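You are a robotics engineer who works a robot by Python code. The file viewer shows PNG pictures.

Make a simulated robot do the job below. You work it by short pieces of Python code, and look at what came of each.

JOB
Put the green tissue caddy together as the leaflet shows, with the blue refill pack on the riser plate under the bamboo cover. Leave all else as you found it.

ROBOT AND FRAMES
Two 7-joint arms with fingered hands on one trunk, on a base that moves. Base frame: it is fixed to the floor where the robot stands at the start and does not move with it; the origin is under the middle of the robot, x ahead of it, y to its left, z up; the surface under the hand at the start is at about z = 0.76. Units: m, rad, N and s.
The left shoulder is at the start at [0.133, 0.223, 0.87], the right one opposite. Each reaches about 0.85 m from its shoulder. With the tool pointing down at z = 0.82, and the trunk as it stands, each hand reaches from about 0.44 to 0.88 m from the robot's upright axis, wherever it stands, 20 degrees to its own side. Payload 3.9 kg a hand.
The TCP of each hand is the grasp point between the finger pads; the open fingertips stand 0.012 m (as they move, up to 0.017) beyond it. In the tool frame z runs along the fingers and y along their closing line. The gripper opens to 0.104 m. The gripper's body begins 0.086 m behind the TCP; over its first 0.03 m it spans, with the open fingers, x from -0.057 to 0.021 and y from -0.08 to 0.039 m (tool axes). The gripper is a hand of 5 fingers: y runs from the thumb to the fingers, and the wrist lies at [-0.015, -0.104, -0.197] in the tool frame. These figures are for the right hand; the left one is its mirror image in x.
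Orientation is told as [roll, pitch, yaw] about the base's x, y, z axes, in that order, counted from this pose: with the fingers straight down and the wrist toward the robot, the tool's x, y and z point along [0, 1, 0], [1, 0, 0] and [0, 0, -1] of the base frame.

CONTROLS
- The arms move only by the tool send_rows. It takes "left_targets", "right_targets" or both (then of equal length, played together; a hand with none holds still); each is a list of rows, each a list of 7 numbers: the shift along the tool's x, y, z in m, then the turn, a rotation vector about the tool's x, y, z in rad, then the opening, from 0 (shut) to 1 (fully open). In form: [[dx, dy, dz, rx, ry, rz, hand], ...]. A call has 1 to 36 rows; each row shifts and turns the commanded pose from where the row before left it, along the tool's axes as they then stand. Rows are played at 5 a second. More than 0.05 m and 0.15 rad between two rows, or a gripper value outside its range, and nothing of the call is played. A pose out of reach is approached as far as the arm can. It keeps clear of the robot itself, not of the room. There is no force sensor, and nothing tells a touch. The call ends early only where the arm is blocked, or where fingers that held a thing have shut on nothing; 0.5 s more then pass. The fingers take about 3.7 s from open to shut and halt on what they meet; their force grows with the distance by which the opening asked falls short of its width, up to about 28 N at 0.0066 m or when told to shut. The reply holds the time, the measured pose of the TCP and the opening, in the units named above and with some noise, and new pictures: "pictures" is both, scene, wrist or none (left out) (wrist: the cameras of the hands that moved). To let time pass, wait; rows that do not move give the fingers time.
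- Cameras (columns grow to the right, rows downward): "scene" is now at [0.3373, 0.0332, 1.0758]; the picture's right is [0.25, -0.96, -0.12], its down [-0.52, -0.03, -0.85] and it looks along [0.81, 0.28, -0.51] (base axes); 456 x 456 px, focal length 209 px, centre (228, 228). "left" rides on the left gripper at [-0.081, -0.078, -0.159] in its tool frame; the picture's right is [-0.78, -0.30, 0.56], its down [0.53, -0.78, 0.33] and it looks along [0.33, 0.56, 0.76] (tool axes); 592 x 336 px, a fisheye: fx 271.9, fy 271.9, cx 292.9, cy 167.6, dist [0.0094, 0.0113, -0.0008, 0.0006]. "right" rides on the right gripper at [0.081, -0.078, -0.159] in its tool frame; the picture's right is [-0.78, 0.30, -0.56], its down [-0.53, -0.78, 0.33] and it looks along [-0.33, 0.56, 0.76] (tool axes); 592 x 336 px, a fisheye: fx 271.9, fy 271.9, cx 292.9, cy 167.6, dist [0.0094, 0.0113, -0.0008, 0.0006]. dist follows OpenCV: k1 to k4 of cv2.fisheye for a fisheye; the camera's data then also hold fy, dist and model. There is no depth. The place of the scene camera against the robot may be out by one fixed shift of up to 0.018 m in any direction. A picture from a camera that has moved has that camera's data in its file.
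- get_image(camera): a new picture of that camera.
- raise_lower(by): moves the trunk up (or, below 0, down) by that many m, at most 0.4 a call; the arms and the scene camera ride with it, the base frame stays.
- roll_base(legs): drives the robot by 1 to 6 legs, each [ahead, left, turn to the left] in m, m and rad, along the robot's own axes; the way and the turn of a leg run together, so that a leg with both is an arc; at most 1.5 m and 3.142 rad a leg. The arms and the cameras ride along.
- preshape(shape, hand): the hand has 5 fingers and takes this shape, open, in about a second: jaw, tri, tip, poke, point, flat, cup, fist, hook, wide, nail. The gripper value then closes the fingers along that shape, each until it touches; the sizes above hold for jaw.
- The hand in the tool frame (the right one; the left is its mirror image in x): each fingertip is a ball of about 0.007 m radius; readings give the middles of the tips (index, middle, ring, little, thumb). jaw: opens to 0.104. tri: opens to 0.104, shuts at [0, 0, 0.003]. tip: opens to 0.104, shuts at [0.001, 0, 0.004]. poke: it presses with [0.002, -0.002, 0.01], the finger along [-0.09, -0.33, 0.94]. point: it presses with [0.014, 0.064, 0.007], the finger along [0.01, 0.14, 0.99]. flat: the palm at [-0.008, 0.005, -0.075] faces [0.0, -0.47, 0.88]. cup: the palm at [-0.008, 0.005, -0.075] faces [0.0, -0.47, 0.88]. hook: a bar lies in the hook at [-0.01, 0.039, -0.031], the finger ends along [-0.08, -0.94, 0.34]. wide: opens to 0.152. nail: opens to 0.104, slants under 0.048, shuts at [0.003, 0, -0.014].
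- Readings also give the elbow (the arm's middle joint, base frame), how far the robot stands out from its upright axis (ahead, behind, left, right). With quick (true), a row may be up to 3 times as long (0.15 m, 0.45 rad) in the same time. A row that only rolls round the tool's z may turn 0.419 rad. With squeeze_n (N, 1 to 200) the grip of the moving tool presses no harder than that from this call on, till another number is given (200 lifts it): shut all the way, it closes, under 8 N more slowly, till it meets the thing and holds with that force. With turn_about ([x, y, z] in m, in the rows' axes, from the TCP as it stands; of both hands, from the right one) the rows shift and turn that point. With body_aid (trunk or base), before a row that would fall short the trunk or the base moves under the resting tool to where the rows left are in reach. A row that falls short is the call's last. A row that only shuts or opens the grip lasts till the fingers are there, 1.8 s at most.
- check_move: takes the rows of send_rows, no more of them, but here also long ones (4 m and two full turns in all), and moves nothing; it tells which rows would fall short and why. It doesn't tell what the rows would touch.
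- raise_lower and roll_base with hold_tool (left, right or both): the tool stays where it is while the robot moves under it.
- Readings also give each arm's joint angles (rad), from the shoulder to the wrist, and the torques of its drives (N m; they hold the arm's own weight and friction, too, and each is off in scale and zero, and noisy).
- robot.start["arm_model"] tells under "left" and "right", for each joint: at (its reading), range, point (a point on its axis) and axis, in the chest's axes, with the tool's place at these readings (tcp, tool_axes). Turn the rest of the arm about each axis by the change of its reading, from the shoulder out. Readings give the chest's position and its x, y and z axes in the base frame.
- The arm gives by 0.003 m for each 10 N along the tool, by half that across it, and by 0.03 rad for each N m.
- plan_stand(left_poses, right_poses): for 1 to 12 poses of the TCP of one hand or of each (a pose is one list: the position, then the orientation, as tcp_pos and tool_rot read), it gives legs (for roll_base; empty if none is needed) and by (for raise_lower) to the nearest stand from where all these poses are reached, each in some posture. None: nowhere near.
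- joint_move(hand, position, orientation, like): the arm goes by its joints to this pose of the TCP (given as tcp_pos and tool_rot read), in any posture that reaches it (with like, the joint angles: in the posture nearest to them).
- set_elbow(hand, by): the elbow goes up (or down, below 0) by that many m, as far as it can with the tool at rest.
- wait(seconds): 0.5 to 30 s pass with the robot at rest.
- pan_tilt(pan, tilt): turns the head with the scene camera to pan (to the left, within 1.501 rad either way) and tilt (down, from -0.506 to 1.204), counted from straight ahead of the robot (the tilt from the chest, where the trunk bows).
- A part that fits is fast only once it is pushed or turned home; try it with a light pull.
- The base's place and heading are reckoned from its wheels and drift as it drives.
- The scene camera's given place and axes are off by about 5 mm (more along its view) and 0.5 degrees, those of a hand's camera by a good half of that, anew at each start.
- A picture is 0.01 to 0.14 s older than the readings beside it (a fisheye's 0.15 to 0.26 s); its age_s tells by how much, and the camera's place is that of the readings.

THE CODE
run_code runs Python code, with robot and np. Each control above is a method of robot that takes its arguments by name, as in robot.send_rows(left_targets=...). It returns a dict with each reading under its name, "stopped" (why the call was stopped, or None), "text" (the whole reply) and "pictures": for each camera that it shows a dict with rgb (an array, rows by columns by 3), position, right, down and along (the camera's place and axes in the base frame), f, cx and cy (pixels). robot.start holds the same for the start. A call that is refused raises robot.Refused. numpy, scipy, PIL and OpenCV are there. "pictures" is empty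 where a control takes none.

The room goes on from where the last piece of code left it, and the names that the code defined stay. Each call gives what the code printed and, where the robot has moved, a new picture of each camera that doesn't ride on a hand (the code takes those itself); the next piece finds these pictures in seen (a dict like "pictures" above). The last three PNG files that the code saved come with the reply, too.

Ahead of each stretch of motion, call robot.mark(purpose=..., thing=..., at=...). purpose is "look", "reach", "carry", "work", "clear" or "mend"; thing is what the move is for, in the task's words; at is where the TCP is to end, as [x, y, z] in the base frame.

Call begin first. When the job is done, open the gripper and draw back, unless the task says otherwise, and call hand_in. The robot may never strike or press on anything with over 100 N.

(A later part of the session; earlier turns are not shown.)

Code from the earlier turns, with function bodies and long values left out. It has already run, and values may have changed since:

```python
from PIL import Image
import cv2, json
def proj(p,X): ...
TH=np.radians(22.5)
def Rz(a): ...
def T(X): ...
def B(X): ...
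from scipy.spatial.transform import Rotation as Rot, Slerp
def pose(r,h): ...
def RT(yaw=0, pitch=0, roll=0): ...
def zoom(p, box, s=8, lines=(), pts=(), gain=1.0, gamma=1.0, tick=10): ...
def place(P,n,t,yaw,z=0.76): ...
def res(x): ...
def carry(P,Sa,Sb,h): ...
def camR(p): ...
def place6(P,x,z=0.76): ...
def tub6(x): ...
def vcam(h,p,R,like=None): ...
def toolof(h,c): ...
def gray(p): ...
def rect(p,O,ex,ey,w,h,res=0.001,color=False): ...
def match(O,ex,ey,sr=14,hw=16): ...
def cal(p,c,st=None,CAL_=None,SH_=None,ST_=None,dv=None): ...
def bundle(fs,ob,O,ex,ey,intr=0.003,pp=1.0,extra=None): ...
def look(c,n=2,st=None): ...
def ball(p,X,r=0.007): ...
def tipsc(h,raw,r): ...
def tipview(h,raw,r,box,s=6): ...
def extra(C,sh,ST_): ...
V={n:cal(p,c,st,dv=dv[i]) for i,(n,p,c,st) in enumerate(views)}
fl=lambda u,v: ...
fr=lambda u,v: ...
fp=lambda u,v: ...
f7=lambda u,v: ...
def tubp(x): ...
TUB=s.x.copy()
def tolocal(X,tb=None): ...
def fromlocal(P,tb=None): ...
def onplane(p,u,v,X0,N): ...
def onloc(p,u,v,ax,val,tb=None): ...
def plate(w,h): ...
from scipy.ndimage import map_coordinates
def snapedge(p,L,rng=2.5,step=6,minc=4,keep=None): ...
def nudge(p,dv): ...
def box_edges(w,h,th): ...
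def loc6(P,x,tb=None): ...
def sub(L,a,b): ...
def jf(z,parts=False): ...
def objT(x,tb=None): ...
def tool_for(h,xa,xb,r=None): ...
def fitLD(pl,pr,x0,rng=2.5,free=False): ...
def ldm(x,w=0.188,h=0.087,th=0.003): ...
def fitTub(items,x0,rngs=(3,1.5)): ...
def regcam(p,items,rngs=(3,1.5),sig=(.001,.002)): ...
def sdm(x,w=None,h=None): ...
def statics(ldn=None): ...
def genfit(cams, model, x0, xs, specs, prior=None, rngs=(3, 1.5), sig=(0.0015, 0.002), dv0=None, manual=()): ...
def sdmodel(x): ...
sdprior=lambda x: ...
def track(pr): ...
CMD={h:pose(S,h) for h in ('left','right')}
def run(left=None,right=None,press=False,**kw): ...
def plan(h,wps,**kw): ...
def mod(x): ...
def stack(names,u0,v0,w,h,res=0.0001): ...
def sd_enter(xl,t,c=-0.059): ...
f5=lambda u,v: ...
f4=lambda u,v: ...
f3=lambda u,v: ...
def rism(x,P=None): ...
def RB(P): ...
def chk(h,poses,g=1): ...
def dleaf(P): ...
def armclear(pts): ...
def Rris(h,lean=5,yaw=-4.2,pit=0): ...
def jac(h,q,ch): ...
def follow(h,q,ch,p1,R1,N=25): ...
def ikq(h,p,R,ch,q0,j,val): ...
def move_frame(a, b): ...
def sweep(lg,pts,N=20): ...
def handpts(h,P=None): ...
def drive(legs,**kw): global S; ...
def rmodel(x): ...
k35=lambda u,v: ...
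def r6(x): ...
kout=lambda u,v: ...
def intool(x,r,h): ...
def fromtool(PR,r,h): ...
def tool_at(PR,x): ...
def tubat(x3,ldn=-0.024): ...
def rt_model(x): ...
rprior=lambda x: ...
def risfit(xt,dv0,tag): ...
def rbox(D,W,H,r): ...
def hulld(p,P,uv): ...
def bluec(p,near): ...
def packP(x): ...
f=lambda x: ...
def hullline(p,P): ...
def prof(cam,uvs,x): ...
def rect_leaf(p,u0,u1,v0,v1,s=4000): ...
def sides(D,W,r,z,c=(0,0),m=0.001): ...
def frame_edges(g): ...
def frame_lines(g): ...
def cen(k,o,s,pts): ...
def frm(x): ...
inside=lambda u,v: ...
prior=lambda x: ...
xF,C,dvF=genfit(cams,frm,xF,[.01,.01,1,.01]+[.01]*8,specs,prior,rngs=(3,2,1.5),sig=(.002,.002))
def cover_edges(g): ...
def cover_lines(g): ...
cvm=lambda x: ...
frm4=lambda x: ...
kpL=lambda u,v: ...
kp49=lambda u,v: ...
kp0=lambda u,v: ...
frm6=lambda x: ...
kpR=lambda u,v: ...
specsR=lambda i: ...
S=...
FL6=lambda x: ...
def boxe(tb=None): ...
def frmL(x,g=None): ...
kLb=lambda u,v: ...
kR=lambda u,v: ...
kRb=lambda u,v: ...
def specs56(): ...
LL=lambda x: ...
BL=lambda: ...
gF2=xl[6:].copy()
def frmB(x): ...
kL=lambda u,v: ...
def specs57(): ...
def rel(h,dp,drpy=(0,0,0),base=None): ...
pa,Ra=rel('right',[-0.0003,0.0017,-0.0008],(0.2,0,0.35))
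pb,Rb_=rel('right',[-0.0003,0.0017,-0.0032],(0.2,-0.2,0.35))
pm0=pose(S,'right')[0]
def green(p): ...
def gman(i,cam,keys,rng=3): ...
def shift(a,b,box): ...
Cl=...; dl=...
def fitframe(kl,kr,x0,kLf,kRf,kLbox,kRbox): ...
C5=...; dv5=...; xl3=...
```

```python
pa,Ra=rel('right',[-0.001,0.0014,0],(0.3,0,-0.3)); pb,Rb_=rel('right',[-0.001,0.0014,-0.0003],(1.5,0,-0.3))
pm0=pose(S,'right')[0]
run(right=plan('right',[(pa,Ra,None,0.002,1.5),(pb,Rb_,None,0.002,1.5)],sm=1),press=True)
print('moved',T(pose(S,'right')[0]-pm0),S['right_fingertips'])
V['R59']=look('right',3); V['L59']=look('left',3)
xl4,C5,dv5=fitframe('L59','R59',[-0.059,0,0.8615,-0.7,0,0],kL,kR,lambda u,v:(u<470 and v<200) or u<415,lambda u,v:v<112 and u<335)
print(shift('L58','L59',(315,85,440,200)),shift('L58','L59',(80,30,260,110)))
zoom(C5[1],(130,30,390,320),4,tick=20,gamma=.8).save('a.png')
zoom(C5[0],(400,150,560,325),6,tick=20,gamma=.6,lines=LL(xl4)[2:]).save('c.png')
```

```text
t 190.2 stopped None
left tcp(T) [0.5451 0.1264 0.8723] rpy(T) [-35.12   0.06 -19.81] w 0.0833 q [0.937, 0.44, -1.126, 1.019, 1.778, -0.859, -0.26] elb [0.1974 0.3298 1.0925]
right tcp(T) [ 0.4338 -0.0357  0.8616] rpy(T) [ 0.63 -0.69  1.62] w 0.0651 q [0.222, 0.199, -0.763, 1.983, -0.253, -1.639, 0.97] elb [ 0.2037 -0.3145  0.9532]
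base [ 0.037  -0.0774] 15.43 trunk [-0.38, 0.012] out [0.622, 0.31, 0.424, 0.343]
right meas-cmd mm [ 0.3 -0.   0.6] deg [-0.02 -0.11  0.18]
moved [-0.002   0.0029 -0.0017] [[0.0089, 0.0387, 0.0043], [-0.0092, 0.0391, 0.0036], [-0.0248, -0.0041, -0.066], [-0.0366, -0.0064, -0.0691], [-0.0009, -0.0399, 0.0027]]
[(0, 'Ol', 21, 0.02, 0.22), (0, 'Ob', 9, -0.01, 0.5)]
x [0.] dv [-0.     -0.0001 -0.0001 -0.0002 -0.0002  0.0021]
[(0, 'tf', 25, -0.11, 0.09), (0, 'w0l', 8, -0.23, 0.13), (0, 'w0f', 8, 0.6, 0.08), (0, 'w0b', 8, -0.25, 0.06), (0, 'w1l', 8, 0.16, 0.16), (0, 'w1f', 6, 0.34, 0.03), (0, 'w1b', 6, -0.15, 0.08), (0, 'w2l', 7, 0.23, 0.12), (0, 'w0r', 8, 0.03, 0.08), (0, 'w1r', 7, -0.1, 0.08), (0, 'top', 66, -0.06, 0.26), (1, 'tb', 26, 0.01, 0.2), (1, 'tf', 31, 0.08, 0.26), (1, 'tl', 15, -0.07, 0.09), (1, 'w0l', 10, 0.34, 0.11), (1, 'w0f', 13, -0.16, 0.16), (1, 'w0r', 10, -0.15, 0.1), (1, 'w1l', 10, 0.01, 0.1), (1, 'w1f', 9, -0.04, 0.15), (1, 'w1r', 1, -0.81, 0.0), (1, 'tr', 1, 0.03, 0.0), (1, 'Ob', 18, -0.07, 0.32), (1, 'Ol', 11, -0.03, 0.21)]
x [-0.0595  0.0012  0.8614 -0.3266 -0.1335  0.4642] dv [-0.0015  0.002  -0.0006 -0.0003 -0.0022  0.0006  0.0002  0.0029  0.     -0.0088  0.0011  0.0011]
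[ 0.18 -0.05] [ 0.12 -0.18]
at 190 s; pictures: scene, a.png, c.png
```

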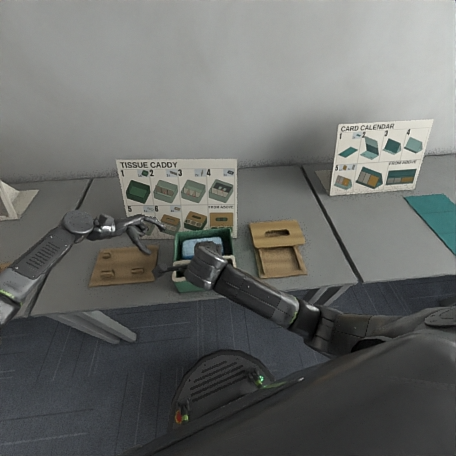

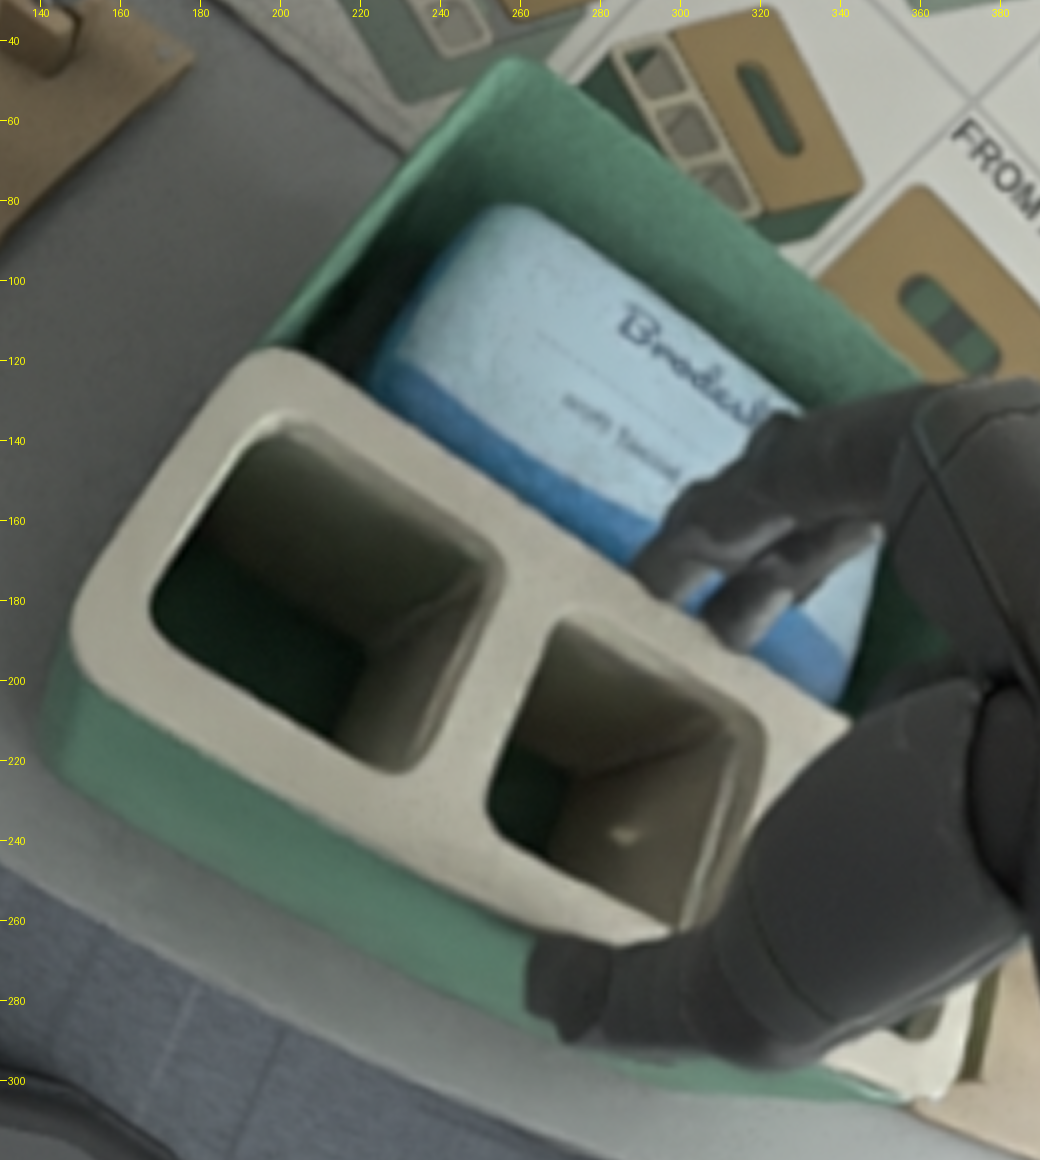

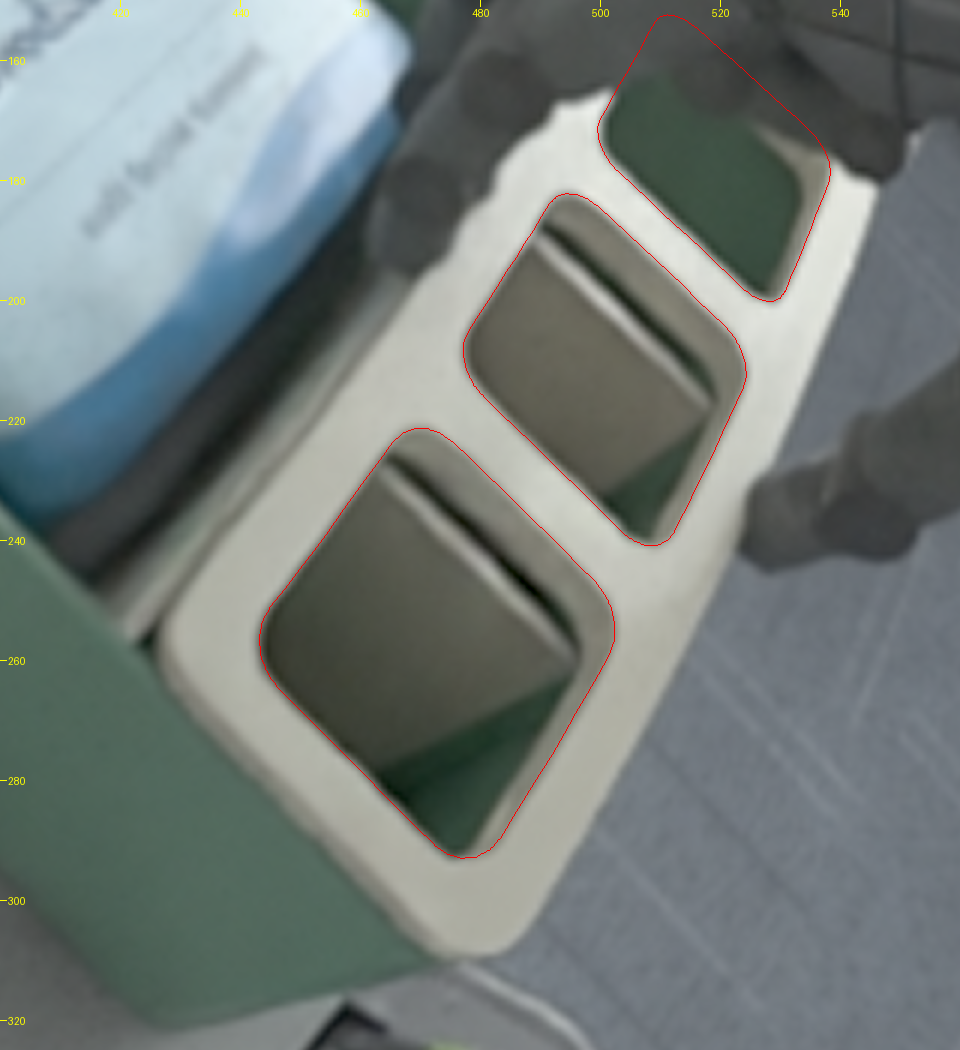

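```python
pc,Rc=CMD['right']
robot.mark(purpose='clear',thing='white three-window frame',at=[float(v) for v in pc+[0,0,0.015]])
path=[(pc,Rc,0.5),(pc,Rc,0.65),(pc,Rc,0.69),(pc,Rc,0.74),(pc+[0,0,0.001],Rc,0.76),(pc+[0,0,0.007],Rc,0.76),(pc+[0,0,0.015],Rc,0.76)]
run(right=path)
V['R60']=look('right',3); V['L60']=look('left',3)
xl5,C5,dv5=fitframe('L60','R60',[-0.0595,0.0007,0.8585,0,0,0.2],kL,kR,lambda u,v:(u<470 and v<200) or u<415,lambda u,v:v<112 and u<335)
print(shift('L59','L60',(315,85,440,200)),shift('L59','L60',(80,30,260,110)))
zoom(C5[1],(130,30,390,320),4,tick=20,gamma=.8,lines=LL(xl5)[2:]).save('a.png')
zoom(C5[0],(400,150,560,325),6,tick=20,gamma=.6,lines=LL(xl5)[2:]).save('c.png')
```

```text
t 192.3 stopped None
left tcp(T) [0.5451 0.1262 0.8724] rpy(T) [-35.12   0.06 -19.81] w 0.0833 q [0.935, 0.44, -1.126, 1.019, 1.778, -0.859, -0.26] elb [0.1968 0.3293 1.0942]
right tcp(T) [ 0.4337 -0.0355  0.875 ] rpy(T) [ 0.74 -0.69  1.62] w 0.081 q [0.244, 0.202, -0.766, 2.012, -0.237, -1.679, 0.967] elb [ 0.2109 -0.3108  0.9556]
base [ 0.037  -0.0774] 15.43 trunk [-0.38, 0.012] out [0.622, 0.31, 0.425, 0.345]
right meas-cmd mm [ 0.2  0.2 -1. ] deg [ 0.09 -0.11  0.18]
[(0, 'Ol', 19, -0.0, 0.19), (0, 'Ob', 12, -0.25, 1.03)]
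x [0.] dv [ 0.0002  0.0006  0.0006 -0.0001 -0.0003  0.0004]
[(0, 'tf', 26, -0.15, 0.2), (0, 'w0f', 8, 0.59, 0.06), (0, 'w0b', 7, -0.11, 0.12), (0, 'w1f', 6, 0.09, 0.55), (0, 'w1b', 6, 0.11, 0.42), (0, 'w0r', 8, -0.16, 0.21), (0, 'top', 40, -0.0, 0.3), (1, 'tb', 34, 0.0, 0.19), (1, 'tf', 30, 0.15, 0.17), (1, 'tl', 15, -0.08, 0.1), (1, 'w0l', 10, 0.3, 0.13), (1, 'w0f', 13, -0.27, 0.12), (1, 'w0r', 9, -0.21, 0.14), (1, 'w1l', 9, 0.04, 0.27), (1, 'w1f', 7, -0.19, 0.06), (1, 'w1r', 9, 0.05, 0.21), (1, 'tr', 2, 0.22, 0.09), (1, 'Ob', 20, 0.06, 0.28), (1, 'Ol', 18, -0.07, 0.32)]
x [-0.0568  0.0018  0.8581 -0.1018 -0.3541  0.3268] dv [ 0.0046 -0.0038 -0.0049 -0.0002  0.0012  0.001   0.0025  0.0038 -0.0029  0.0006 -0.0021  0.0003]
[0.28 0.01] [ 0.24 -0.1 ]
at 192 s; pictures: scene, a.png, c.png
```

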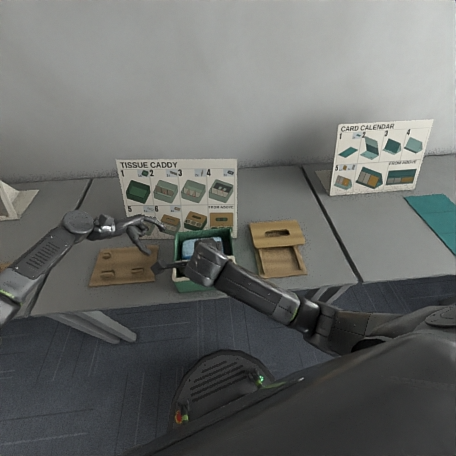

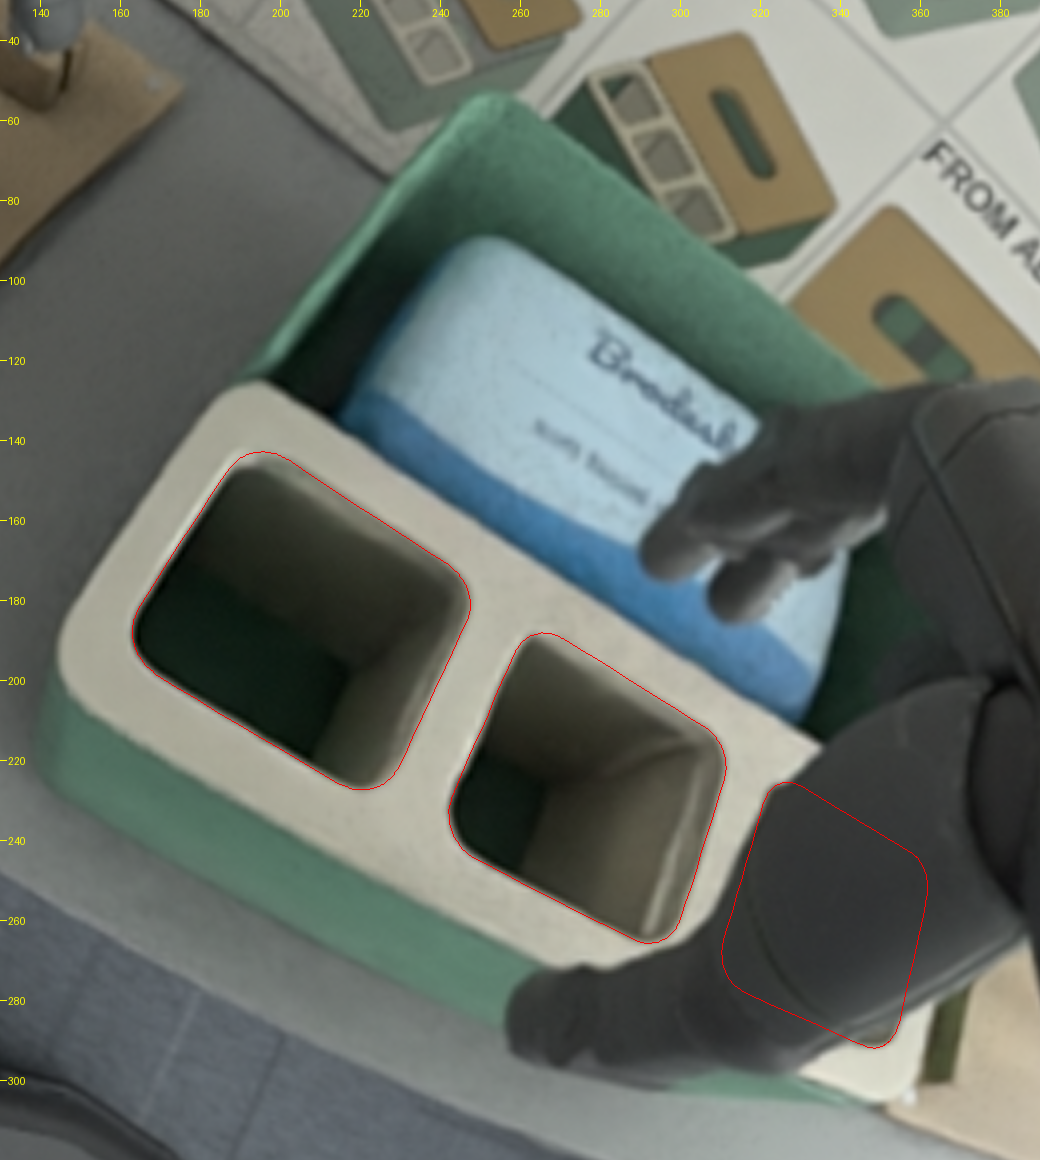

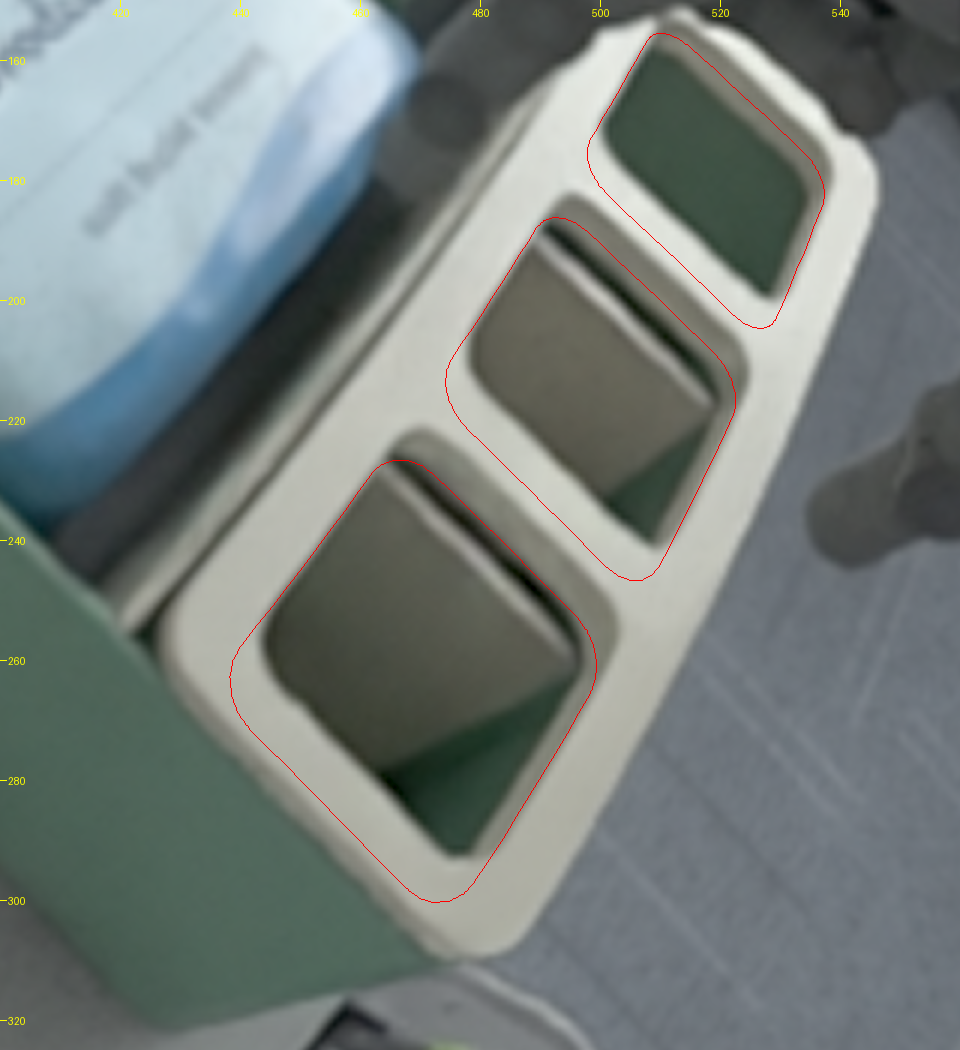

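```python
kL2=lambda u,v:v>160+max(0,u-520)*0.6
xl5,C5,dv5=fitframe('L60','R60',xl4,kL2,kR,lambda u,v:(u<470 and v<200) or u<415,lambda u,v:v<112 and u<335)
print(shift('L59','L60',(435,215,510,305)))
zoom(C5[0],(400,150,560,325),6,tick=20,gamma=.6,lines=LL(xl5)+BL()).save('c.png')
zoom(C5[0],(405,225,465,285),16,tick=10,gamma=.6).save('a.png')
zoom(C5[1],(130,100,230,230),8,tick=10,gamma=.7,lines=LL(xl5)[:2]+BL()).save('b.png')
```

```text
[(0, 'Ol', 19, -0.0, 0.19), (0, 'Ob', 12, -0.25, 1.03)]
x [0.] dv [ 0.0002  0.0006  0.0006 -0.0001 -0.0003  0.0004]
[(0, 'tf', 33, -0.09, 0.12), (0, 'w0l', 9, -0.21, 0.15), (0, 'w0f', 8, 0.65, 0.07), (0, 'w0b', 8, -0.22, 0.06), (0, 'w1l', 8, 0.14, 0.1), (0, 'w1f', 6, 0.34, 0.05), (0, 'w1b', 6, -0.13, 0.13), (0, 'w2l', 7, 0.27, 0.07), (0, 'w0r', 8, -0.09, 0.04), (0, 'w1r', 7, -0.11, 0.07), (0, 'top', 72, -0.07, 0.29), (1, 'tb', 34, -0.0, 0.21), (1, 'tf', 30, 0.16, 0.17), (1, 'tl', 15, -0.05, 0.1), (1, 'w0l', 10, 0.33, 0.13), (1, 'w0f', 13, -0.26, 0.12), (1, 'w0r', 9, -0.19, 0.13), (1, 'w1l', 9, 0.05, 0.27), (1, 'w1f', 7, -0.16, 0.05), (1, 'w1r', 9, -0.04, 0.21), (1, 'tr', 2, -0.01, 0.09), (1, 'Ob', 21, -0.01, 0.3), (1, 'Ol', 4, -0.56, 0.57)]
x [-0.0594  0.0009  0.8611 -0.3795 -0.0742  0.295 ] dv [-0.0013  0.0024 -0.0014 -0.0013 -0.0032  0.0005  0.0009  0.0027 -0.0001 -0.0036 -0.0003  0.0001]
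[ 0.35 -0.02]
at 192 s; pictures: c.png, a.png, b.png
```

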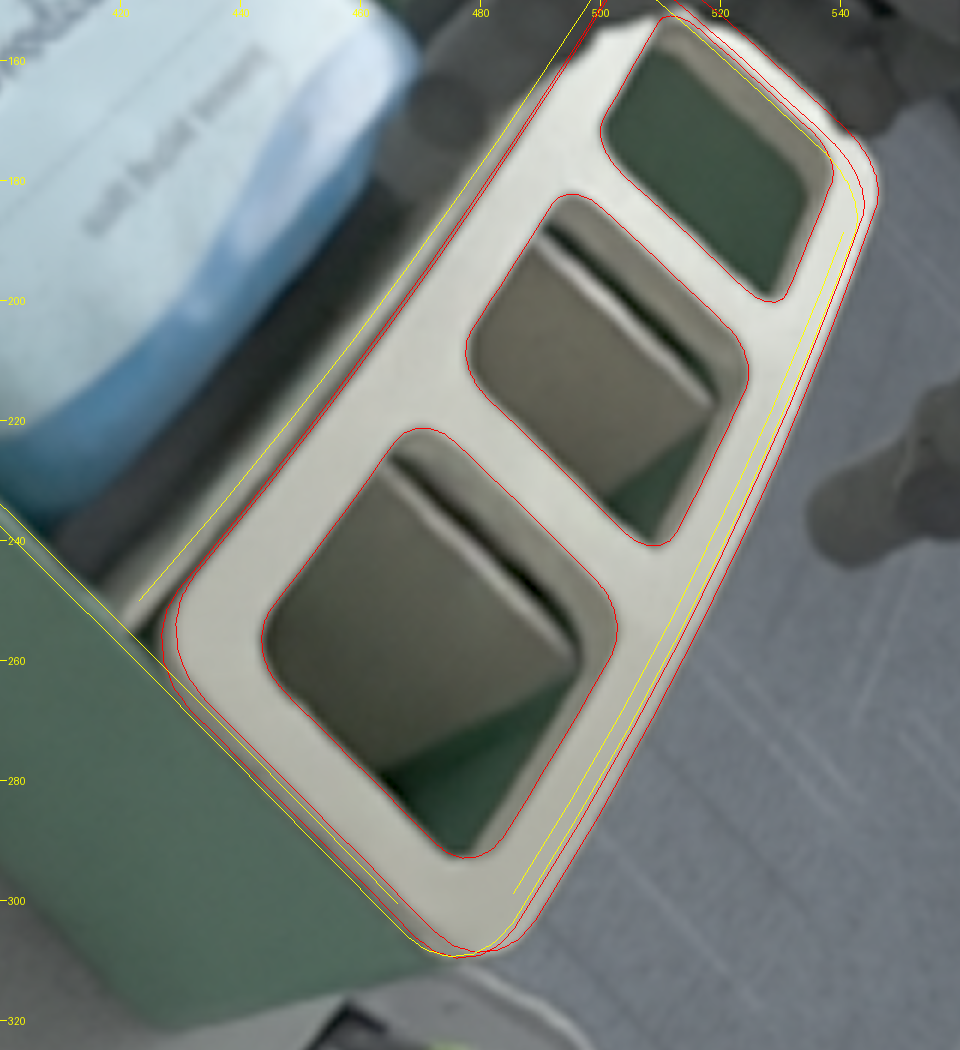

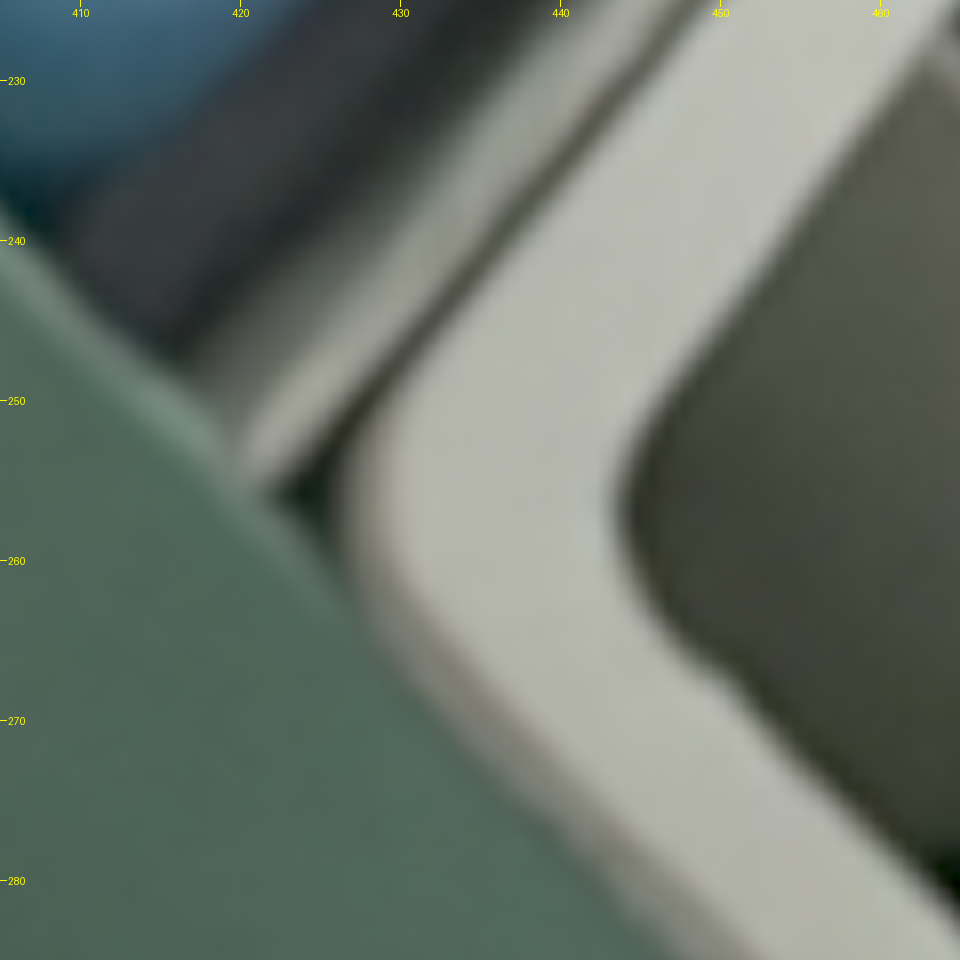

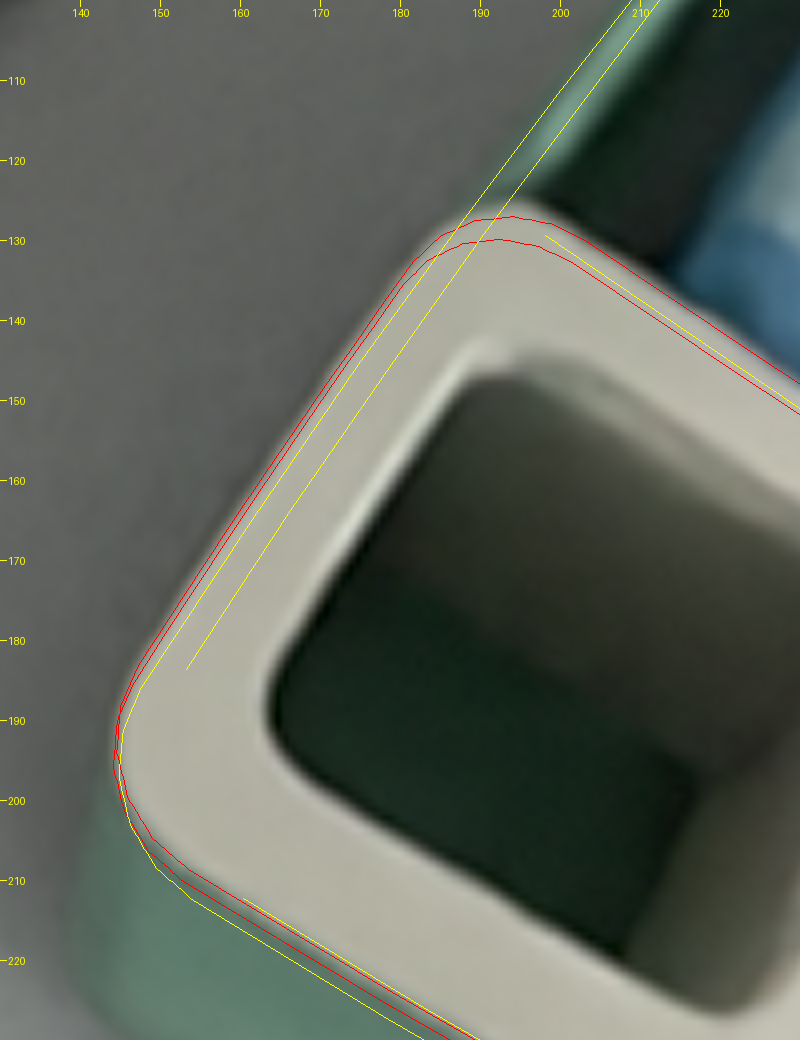

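```python
pc,Rc=CMD['right']; Rp=RT(1.6,0,-0.5)
pp=B([0.4335,-0.035,0.8635])
robot.mark(purpose='work',thing='white three-window frame',at=[float(v) for v in pp])
path=plan('right',[(B([0.4335,-0.035,0.877]),Rp,0.43,0.01),(pp,Rp,0.43,0.004)],sm=1)
tq0=np.array(S['right_joint torques'])
run(right=path,press=True); print(S['right_fingertips'],np.array(S['right_joint torques'])-tq0)
V['R61']=look('right',2); V['L61']=look('left',2)
print(shift('L60','L61',(435,225,500,305)),shift('L60','L61',(315,85,440,200)))
zoom(V['L61'],(400,150,560,325),6,tick=20,gamma=.6).save('c.png')
zoom(V['R61'],(130,30,390,320),4,tick=20,gamma=.8).save('a.png')
```

```text
t 194.7 stopped None
left tcp(T) [0.5431 0.1259 0.8738] rpy(T) [-34.89   0.11 -19.98] w 0.0833 q [0.935, 0.44, -1.126, 1.018, 1.78, -0.859, -0.262] elb [0.1968 0.3293 1.0942]
right tcp(T) [ 0.4344 -0.034   0.8703] rpy(T) [-0.11 -0.06  1.74] w 0.0447 q [0.25, 0.192, -0.766, 1.986, -0.236, -1.677, 0.962] elb [ 0.212  -0.3077  0.9559]
base [ 0.037  -0.0774] 15.43 trunk [-0.38, 0.012] out [0.621, 0.311, 0.424, 0.341]
right meas-cmd mm [0.9 1.  6.8] deg [ 0.39 -0.05  0.14]
[[0.007, 0.0271, 0.0037], [-0.0088, 0.0295, 0.0027], [-0.0244, -0.007, -0.0548], [-0.0365, -0.0083, -0.0621], [0.0002, -0.031, 0.0021]] [-4.43  2.2  -0.87 -4.88  1.07 -0.77 -0.21]
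[-2.24 -0.08] [-0.86 -0.18]
at 195 s; pictures: scene, c.png, a.png
```

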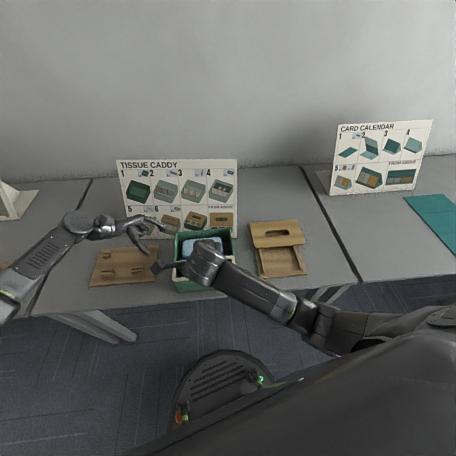

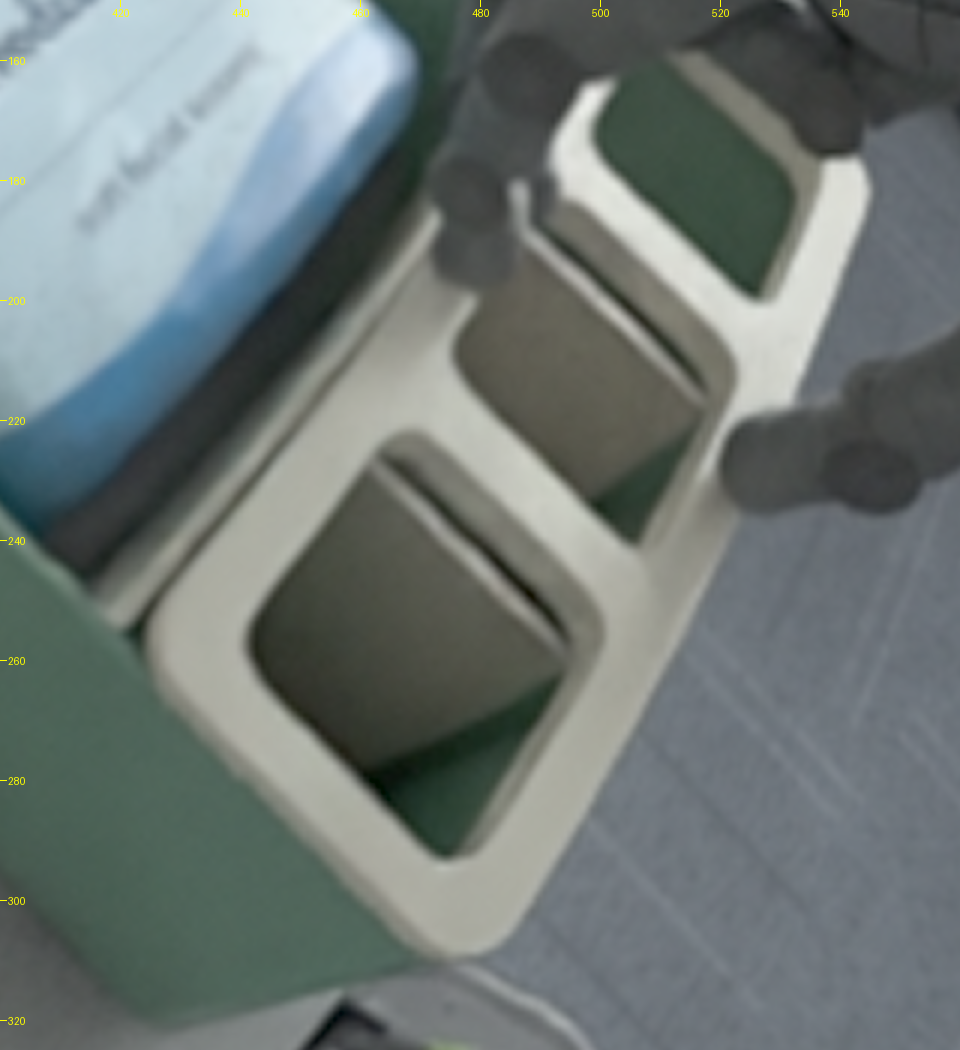

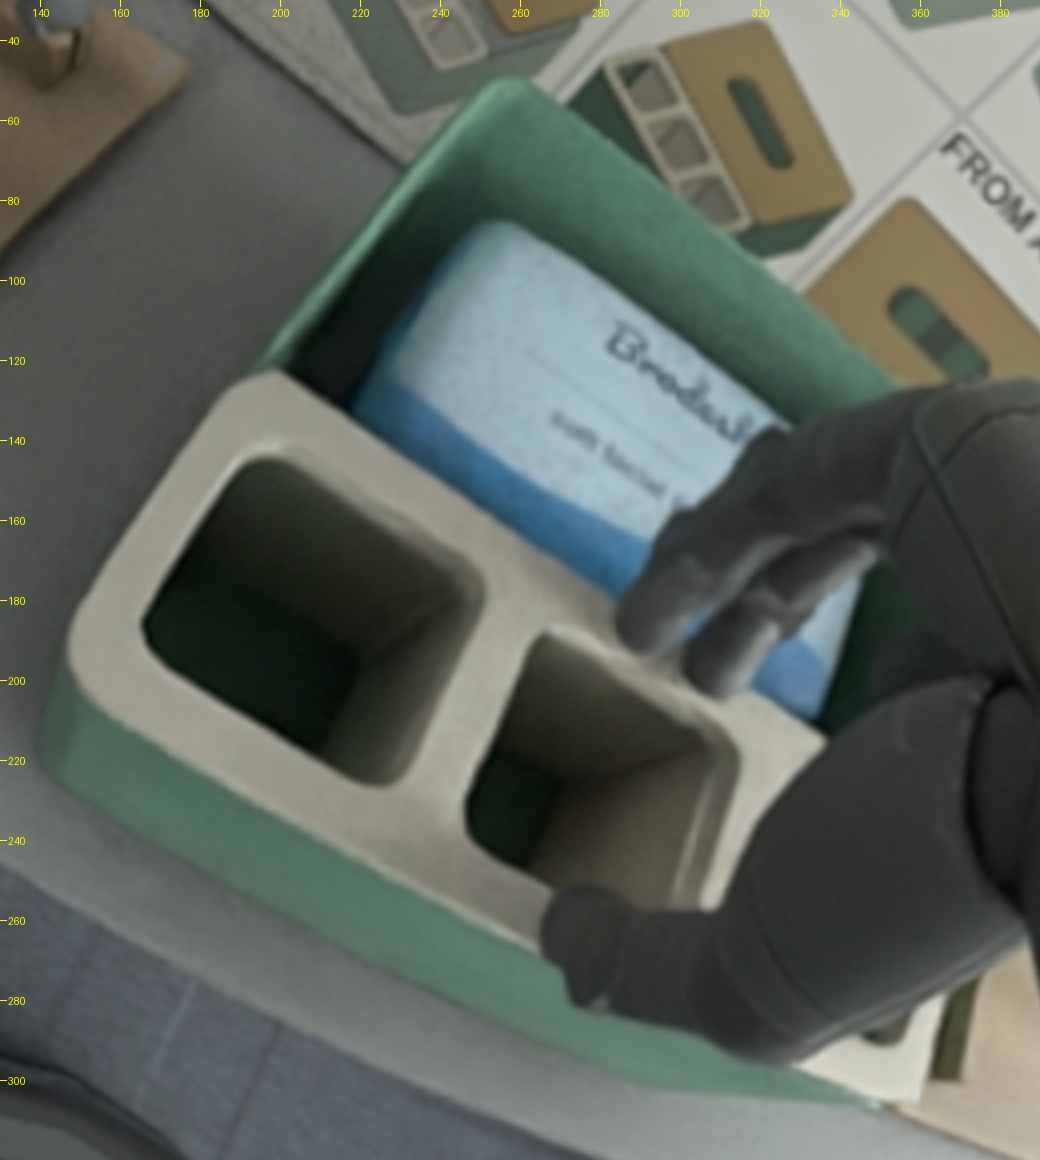

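```python
ims=[]
for k,X in [('L8',[0.45,-0.23,0.785]),('L24',[0.474,-0.215,0.785]),('L25',[0.474,-0.215,0.785]),('L27',[0.474,-0.215,0.785]),('L29',[0.474,-0.215,0.785]),('L33',[0.474,-0.215,0.785])]:
    uv=proj(V[k],B(X))[0]; h=32 if k!='L8' else 48
    ims.append(zoom(V[k],(uv[0]-h,uv[1]-h,uv[0]+h,uv[1]+h),240/h,tick=20,gamma=0.7))
W=Image.new('RGB',(480*3,480*2))
for i,im in enumerate(ims): W.paste(im,(480*(i%3),480*(i//3)))
W.save('a.png')
zoom(V['R55'],(200,30,370,200),6.5,tick=10,gamma=.65).save('b.png')
zoom(V['L8'],(440,0,592,90),8,tick=10,gamma=.8).save('c.png')
```

```text
at 195 s; pictures: a.png, b.png, c.png
```

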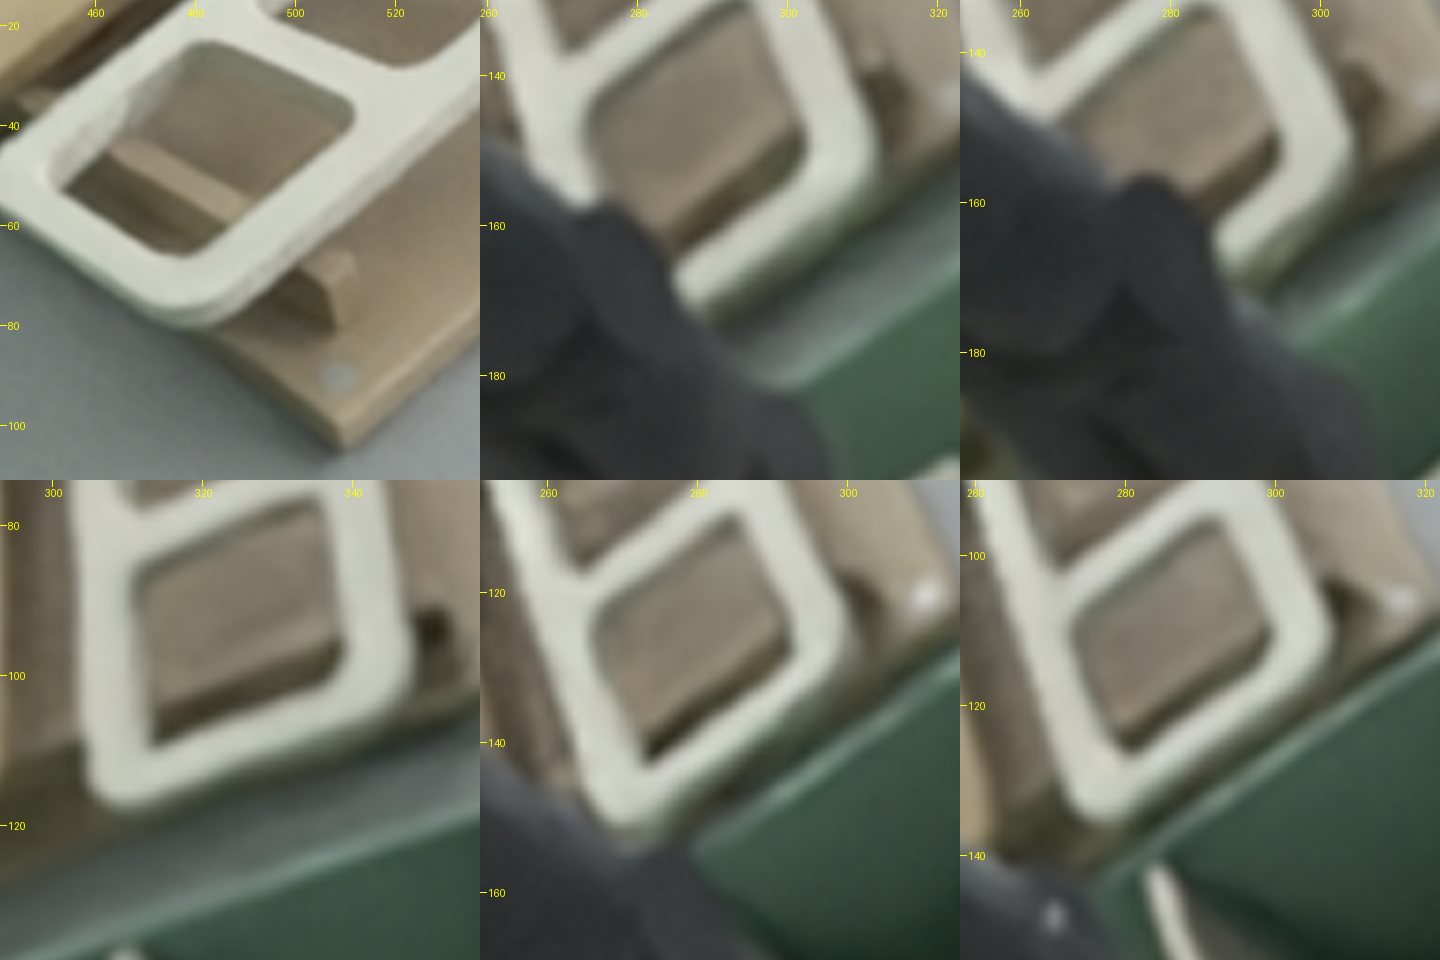

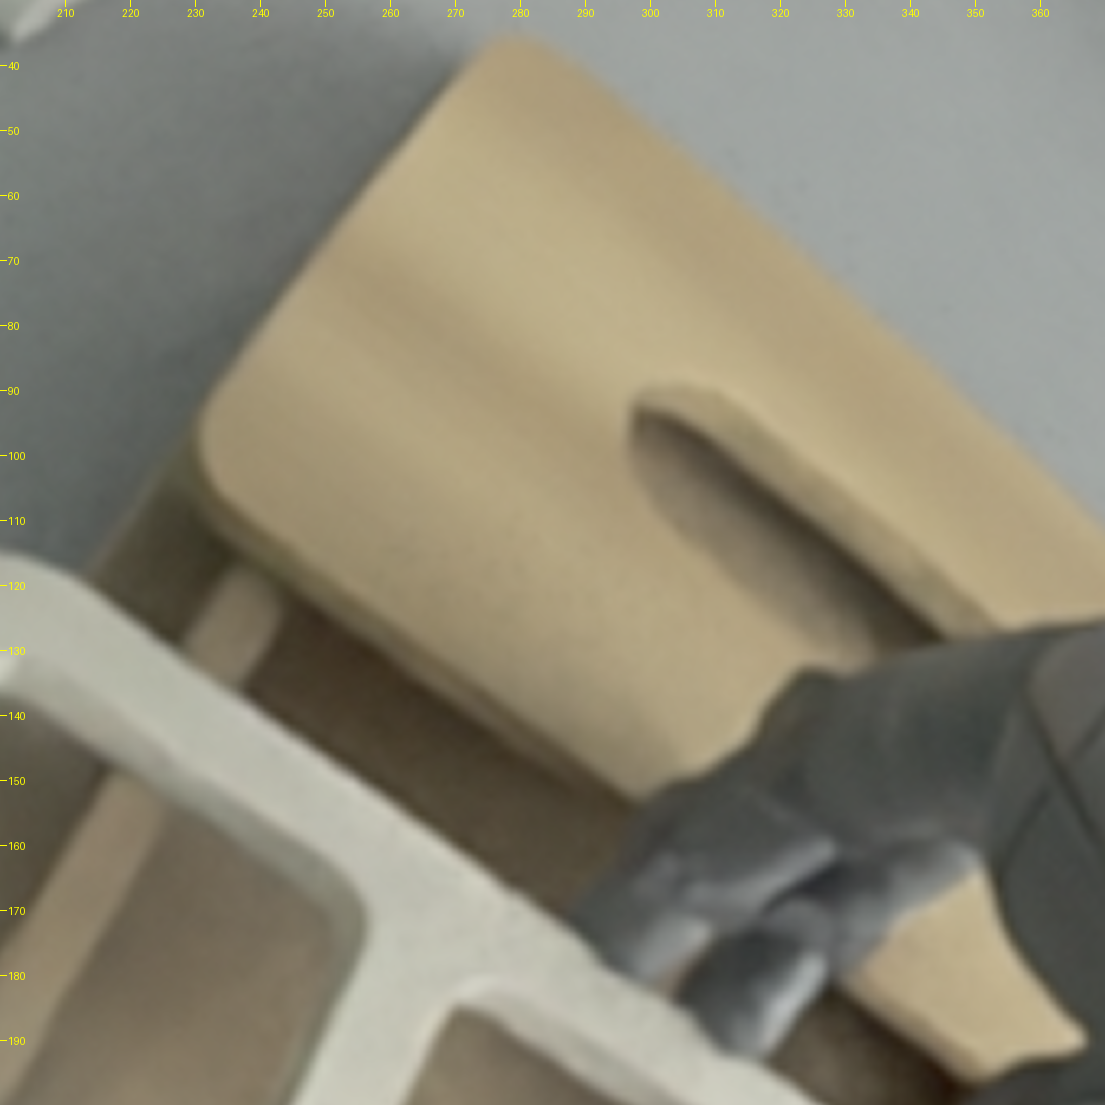

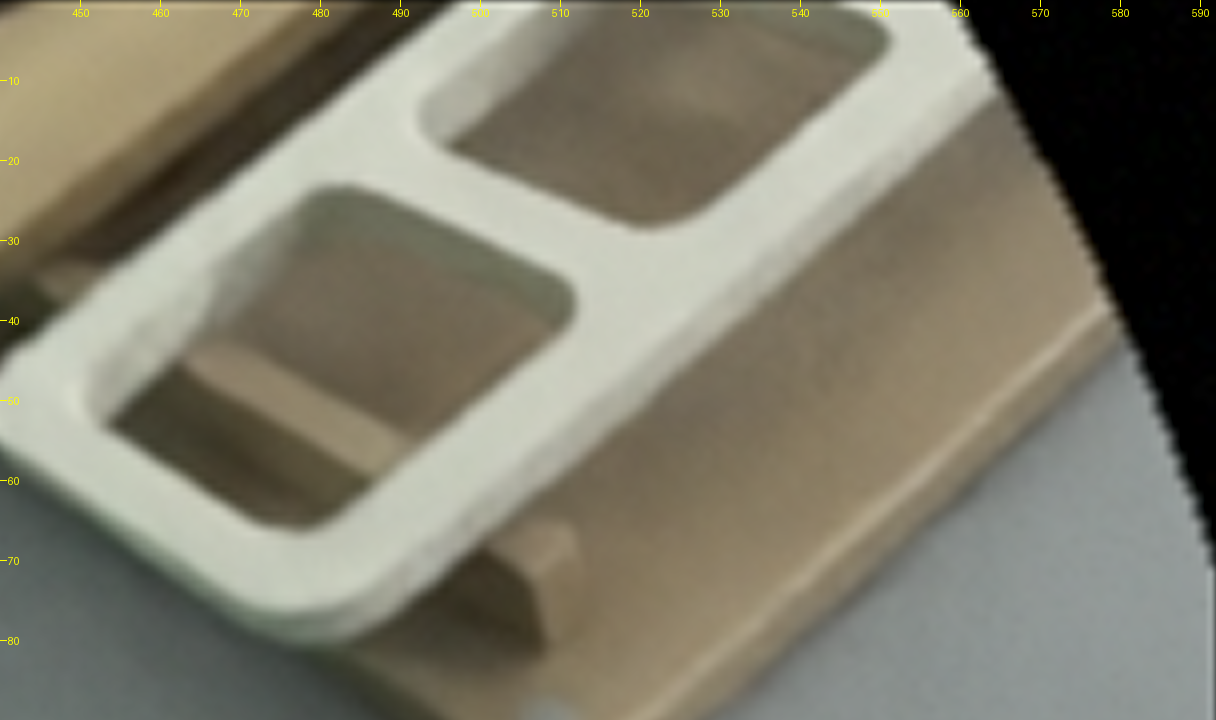

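```python
ins8=lambda u,v:u<556 and v>4
g8=lambda x:{k:place(v,xF[0],xF[1],xF[2],xF[3]) for k,v in frame_edges(np.r_[gF2[:2],x[0],gF2[3:6],x[1],0.004]).items()}
sp=[(0,k,None,ins8,3) for k in ['tb','w0f','w0l','w1f','w1l']]+[(0,k,None,ins8,1.8) for k in ['w0r','tl']]
x8,C8,_=genfit([V['L8']],g8,np.array([.0045,.009]),[.01,.01],sp,lambda x:(x-[.0045,.009])/.01,rngs=(3,2,1.5),sig=(.003,.003))
c8=C8[0]
def hz(c,uv,X0,N): return T(onplane(c,*uv,X0,N))
fl=lambda P:place(np.array([P]),xF[0],xF[1],xF[2],xF[3])[0]
Nn=B([np.cos(np.radians(xF[2])),np.sin(np.radians(xF[2])),0]); Nt=np.cross([0,0,1],Nn)
def vprof(c,A,Bp,zs):
    out=[]
    for z in zs:
        P=np.linspace(A,Bp,25)+[0,0,z]; uv=proj(c,P)
        out.append([map_coordinates(c['img'][...,k],[uv[:,1]-.5,uv[:,0]-.5],order=1).mean() for k in range(3)])
    return np.array(out)
zs=np.arange(0.003,-0.0161,-0.001)
np.set_printoptions(linewidth=200)
print((zs*1000).round(0))
print('front face',vprof(c8,fl([-gF2[0]/2,0.05,0]),fl([-gF2[0]/2,0.0,0]),zs).mean(1).round(0))
print('left face',vprof(c8,fl([-0.02,gF2[1]/2,0]),fl([0.02,gF2[1]/2,0]),zs).T.round(0))
print('w1 back wall',vprof(c8,fl([gF2[3]/2,0.008,0]),fl([gF2[3]/2,-0.005,0]),zs).mean(1).round(0))
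print('w0 right wall',vprof(c8,fl([0.012,gF2[5]-gF2[4]/2,0]),fl([-0.005,gF2[5]-gF2[4]/2,0]),zs).T.round(0))
# the same in the present left view
cl=C5[0]; fq=lambda P:loc6(np.array([P]),xl5)[0]
print('now left face',vprof(cl,fq([-0.02,gF2[1]/2,0]),fq([0.02,gF2[1]/2,0]),zs).T.round(0))
zs2=np.arange(0.003,-0.025,-0.001)
print('now w0 right wall',vprof(cl,fq([0.012,gF2[5]-gF2[4]/2,0]),fq([-0.008,gF2[5]-gF2[4]/2,0]),zs2).mean(1).round(0))
print('now w1 right wall',vprof(cl,fq([0.012,-gF2[4]/2,0]),fq([-0.008,-gF2[4]/2,0]),zs2).mean(1).round(0))
print(tolocal(cl['position']))
```

```text
[(0, 'tb', 16, -0.07, 0.11), (0, 'w0f', 8, 0.07, 0.08), (0, 'w0l', 6, 0.18, 0.07), (0, 'w1f', 7, 0.04, 0.07), (0, 'w1l', 6, 0.01, 0.14), (0, 'w0r', 6, -0.04, 0.05), (0, 'tl', 8, -0.2, 0.32)]
x [0.0045 0.009 ] dv [ 0.0025 -0.0011 -0.0019 -0.0003  0.0006 -0.0002]
[  3.   2.   1.   0.  -1.  -2.  -3.  -4.  -5.  -6.  -7.  -8.  -9. -10. -11. -12. -13. -14. -15. -16.]
front face [190. 188. 180. 167. 159. 156. 150. 132. 108.  91.  86.  86.  86.  85.  85.  85.  85.  86.  87.  87.]
left face [[175. 164. 146. 126. 107.  91.  76.  64.  54.  47.  46.  46.  48.  50.  52.  54.  56.  57.  59.  60.]
 [183. 173. 155. 136. 117. 101.  86.  73.  62.  55.  53.  53.  54.  56.  58.  60.  62.  64.  66.  67.]
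 [165. 154. 137. 118. 101.  86.  74.  62.  53.  48.  47.  48.  50.  53.  55.  57.  58.  60.  62.  63.]]
w1 back wall [127. 151. 176. 167. 149. 140. 136. 132. 127. 123. 114.  98.  81.  73.  71.  71.  71.  72.  73.  74.]
w0 right wall [[197. 194. 178. 143. 109.  92.  89.  89.  89.  89.  89.  90.  92.  94.  95.  95.  94.  94.  95.  95.]
 [200. 197. 180. 145. 110.  93.  90.  90.  90.  89.  87.  86.  86.  86.  86.  85.  84.  84.  84.  84.]
 [183. 180. 163. 128.  92.  75.  71.  71.  70.  69.  68.  67.  67.  67.  67.  66.  65.  65.  65.  64.]]
now left face [[138. 134. 124. 109.  94.  85.  78.  68.  56.  45.  40.  39.  39.  39.  39.  39.  38.  38.  38.  38.]
 [139. 135. 124. 109.  95.  86.  80.  73.  64.  57.  55.  56.  57.  58.  58.  58.  57.  57.  57.  57.]
 [125. 122. 112.  97.  84.  76.  71.  64.  55.  48.  46.  47.  48.  48.  48.  47.  47.  47.  47.  47.]]
now w0 right wall [169. 167. 155. 129. 100.  84.  80.  78.  77.  74.  68.  56.  39.  23.  13.  12.  30.  62.  92. 103.  90.  68.  52.  46.  46.  46.  46.  45.]
now w1 right wall [203. 199. 182. 141.  96.  73.  69.  69.  71.  73.  70.  57.  37.  20.  12.  23.  60. 107. 132. 119.  85.  58.  50.  51.  52.  53.  53.  53.]
[-0.0056  0.209   1.0502]
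at 195 s; pictures: none, as the robot has not moved
```

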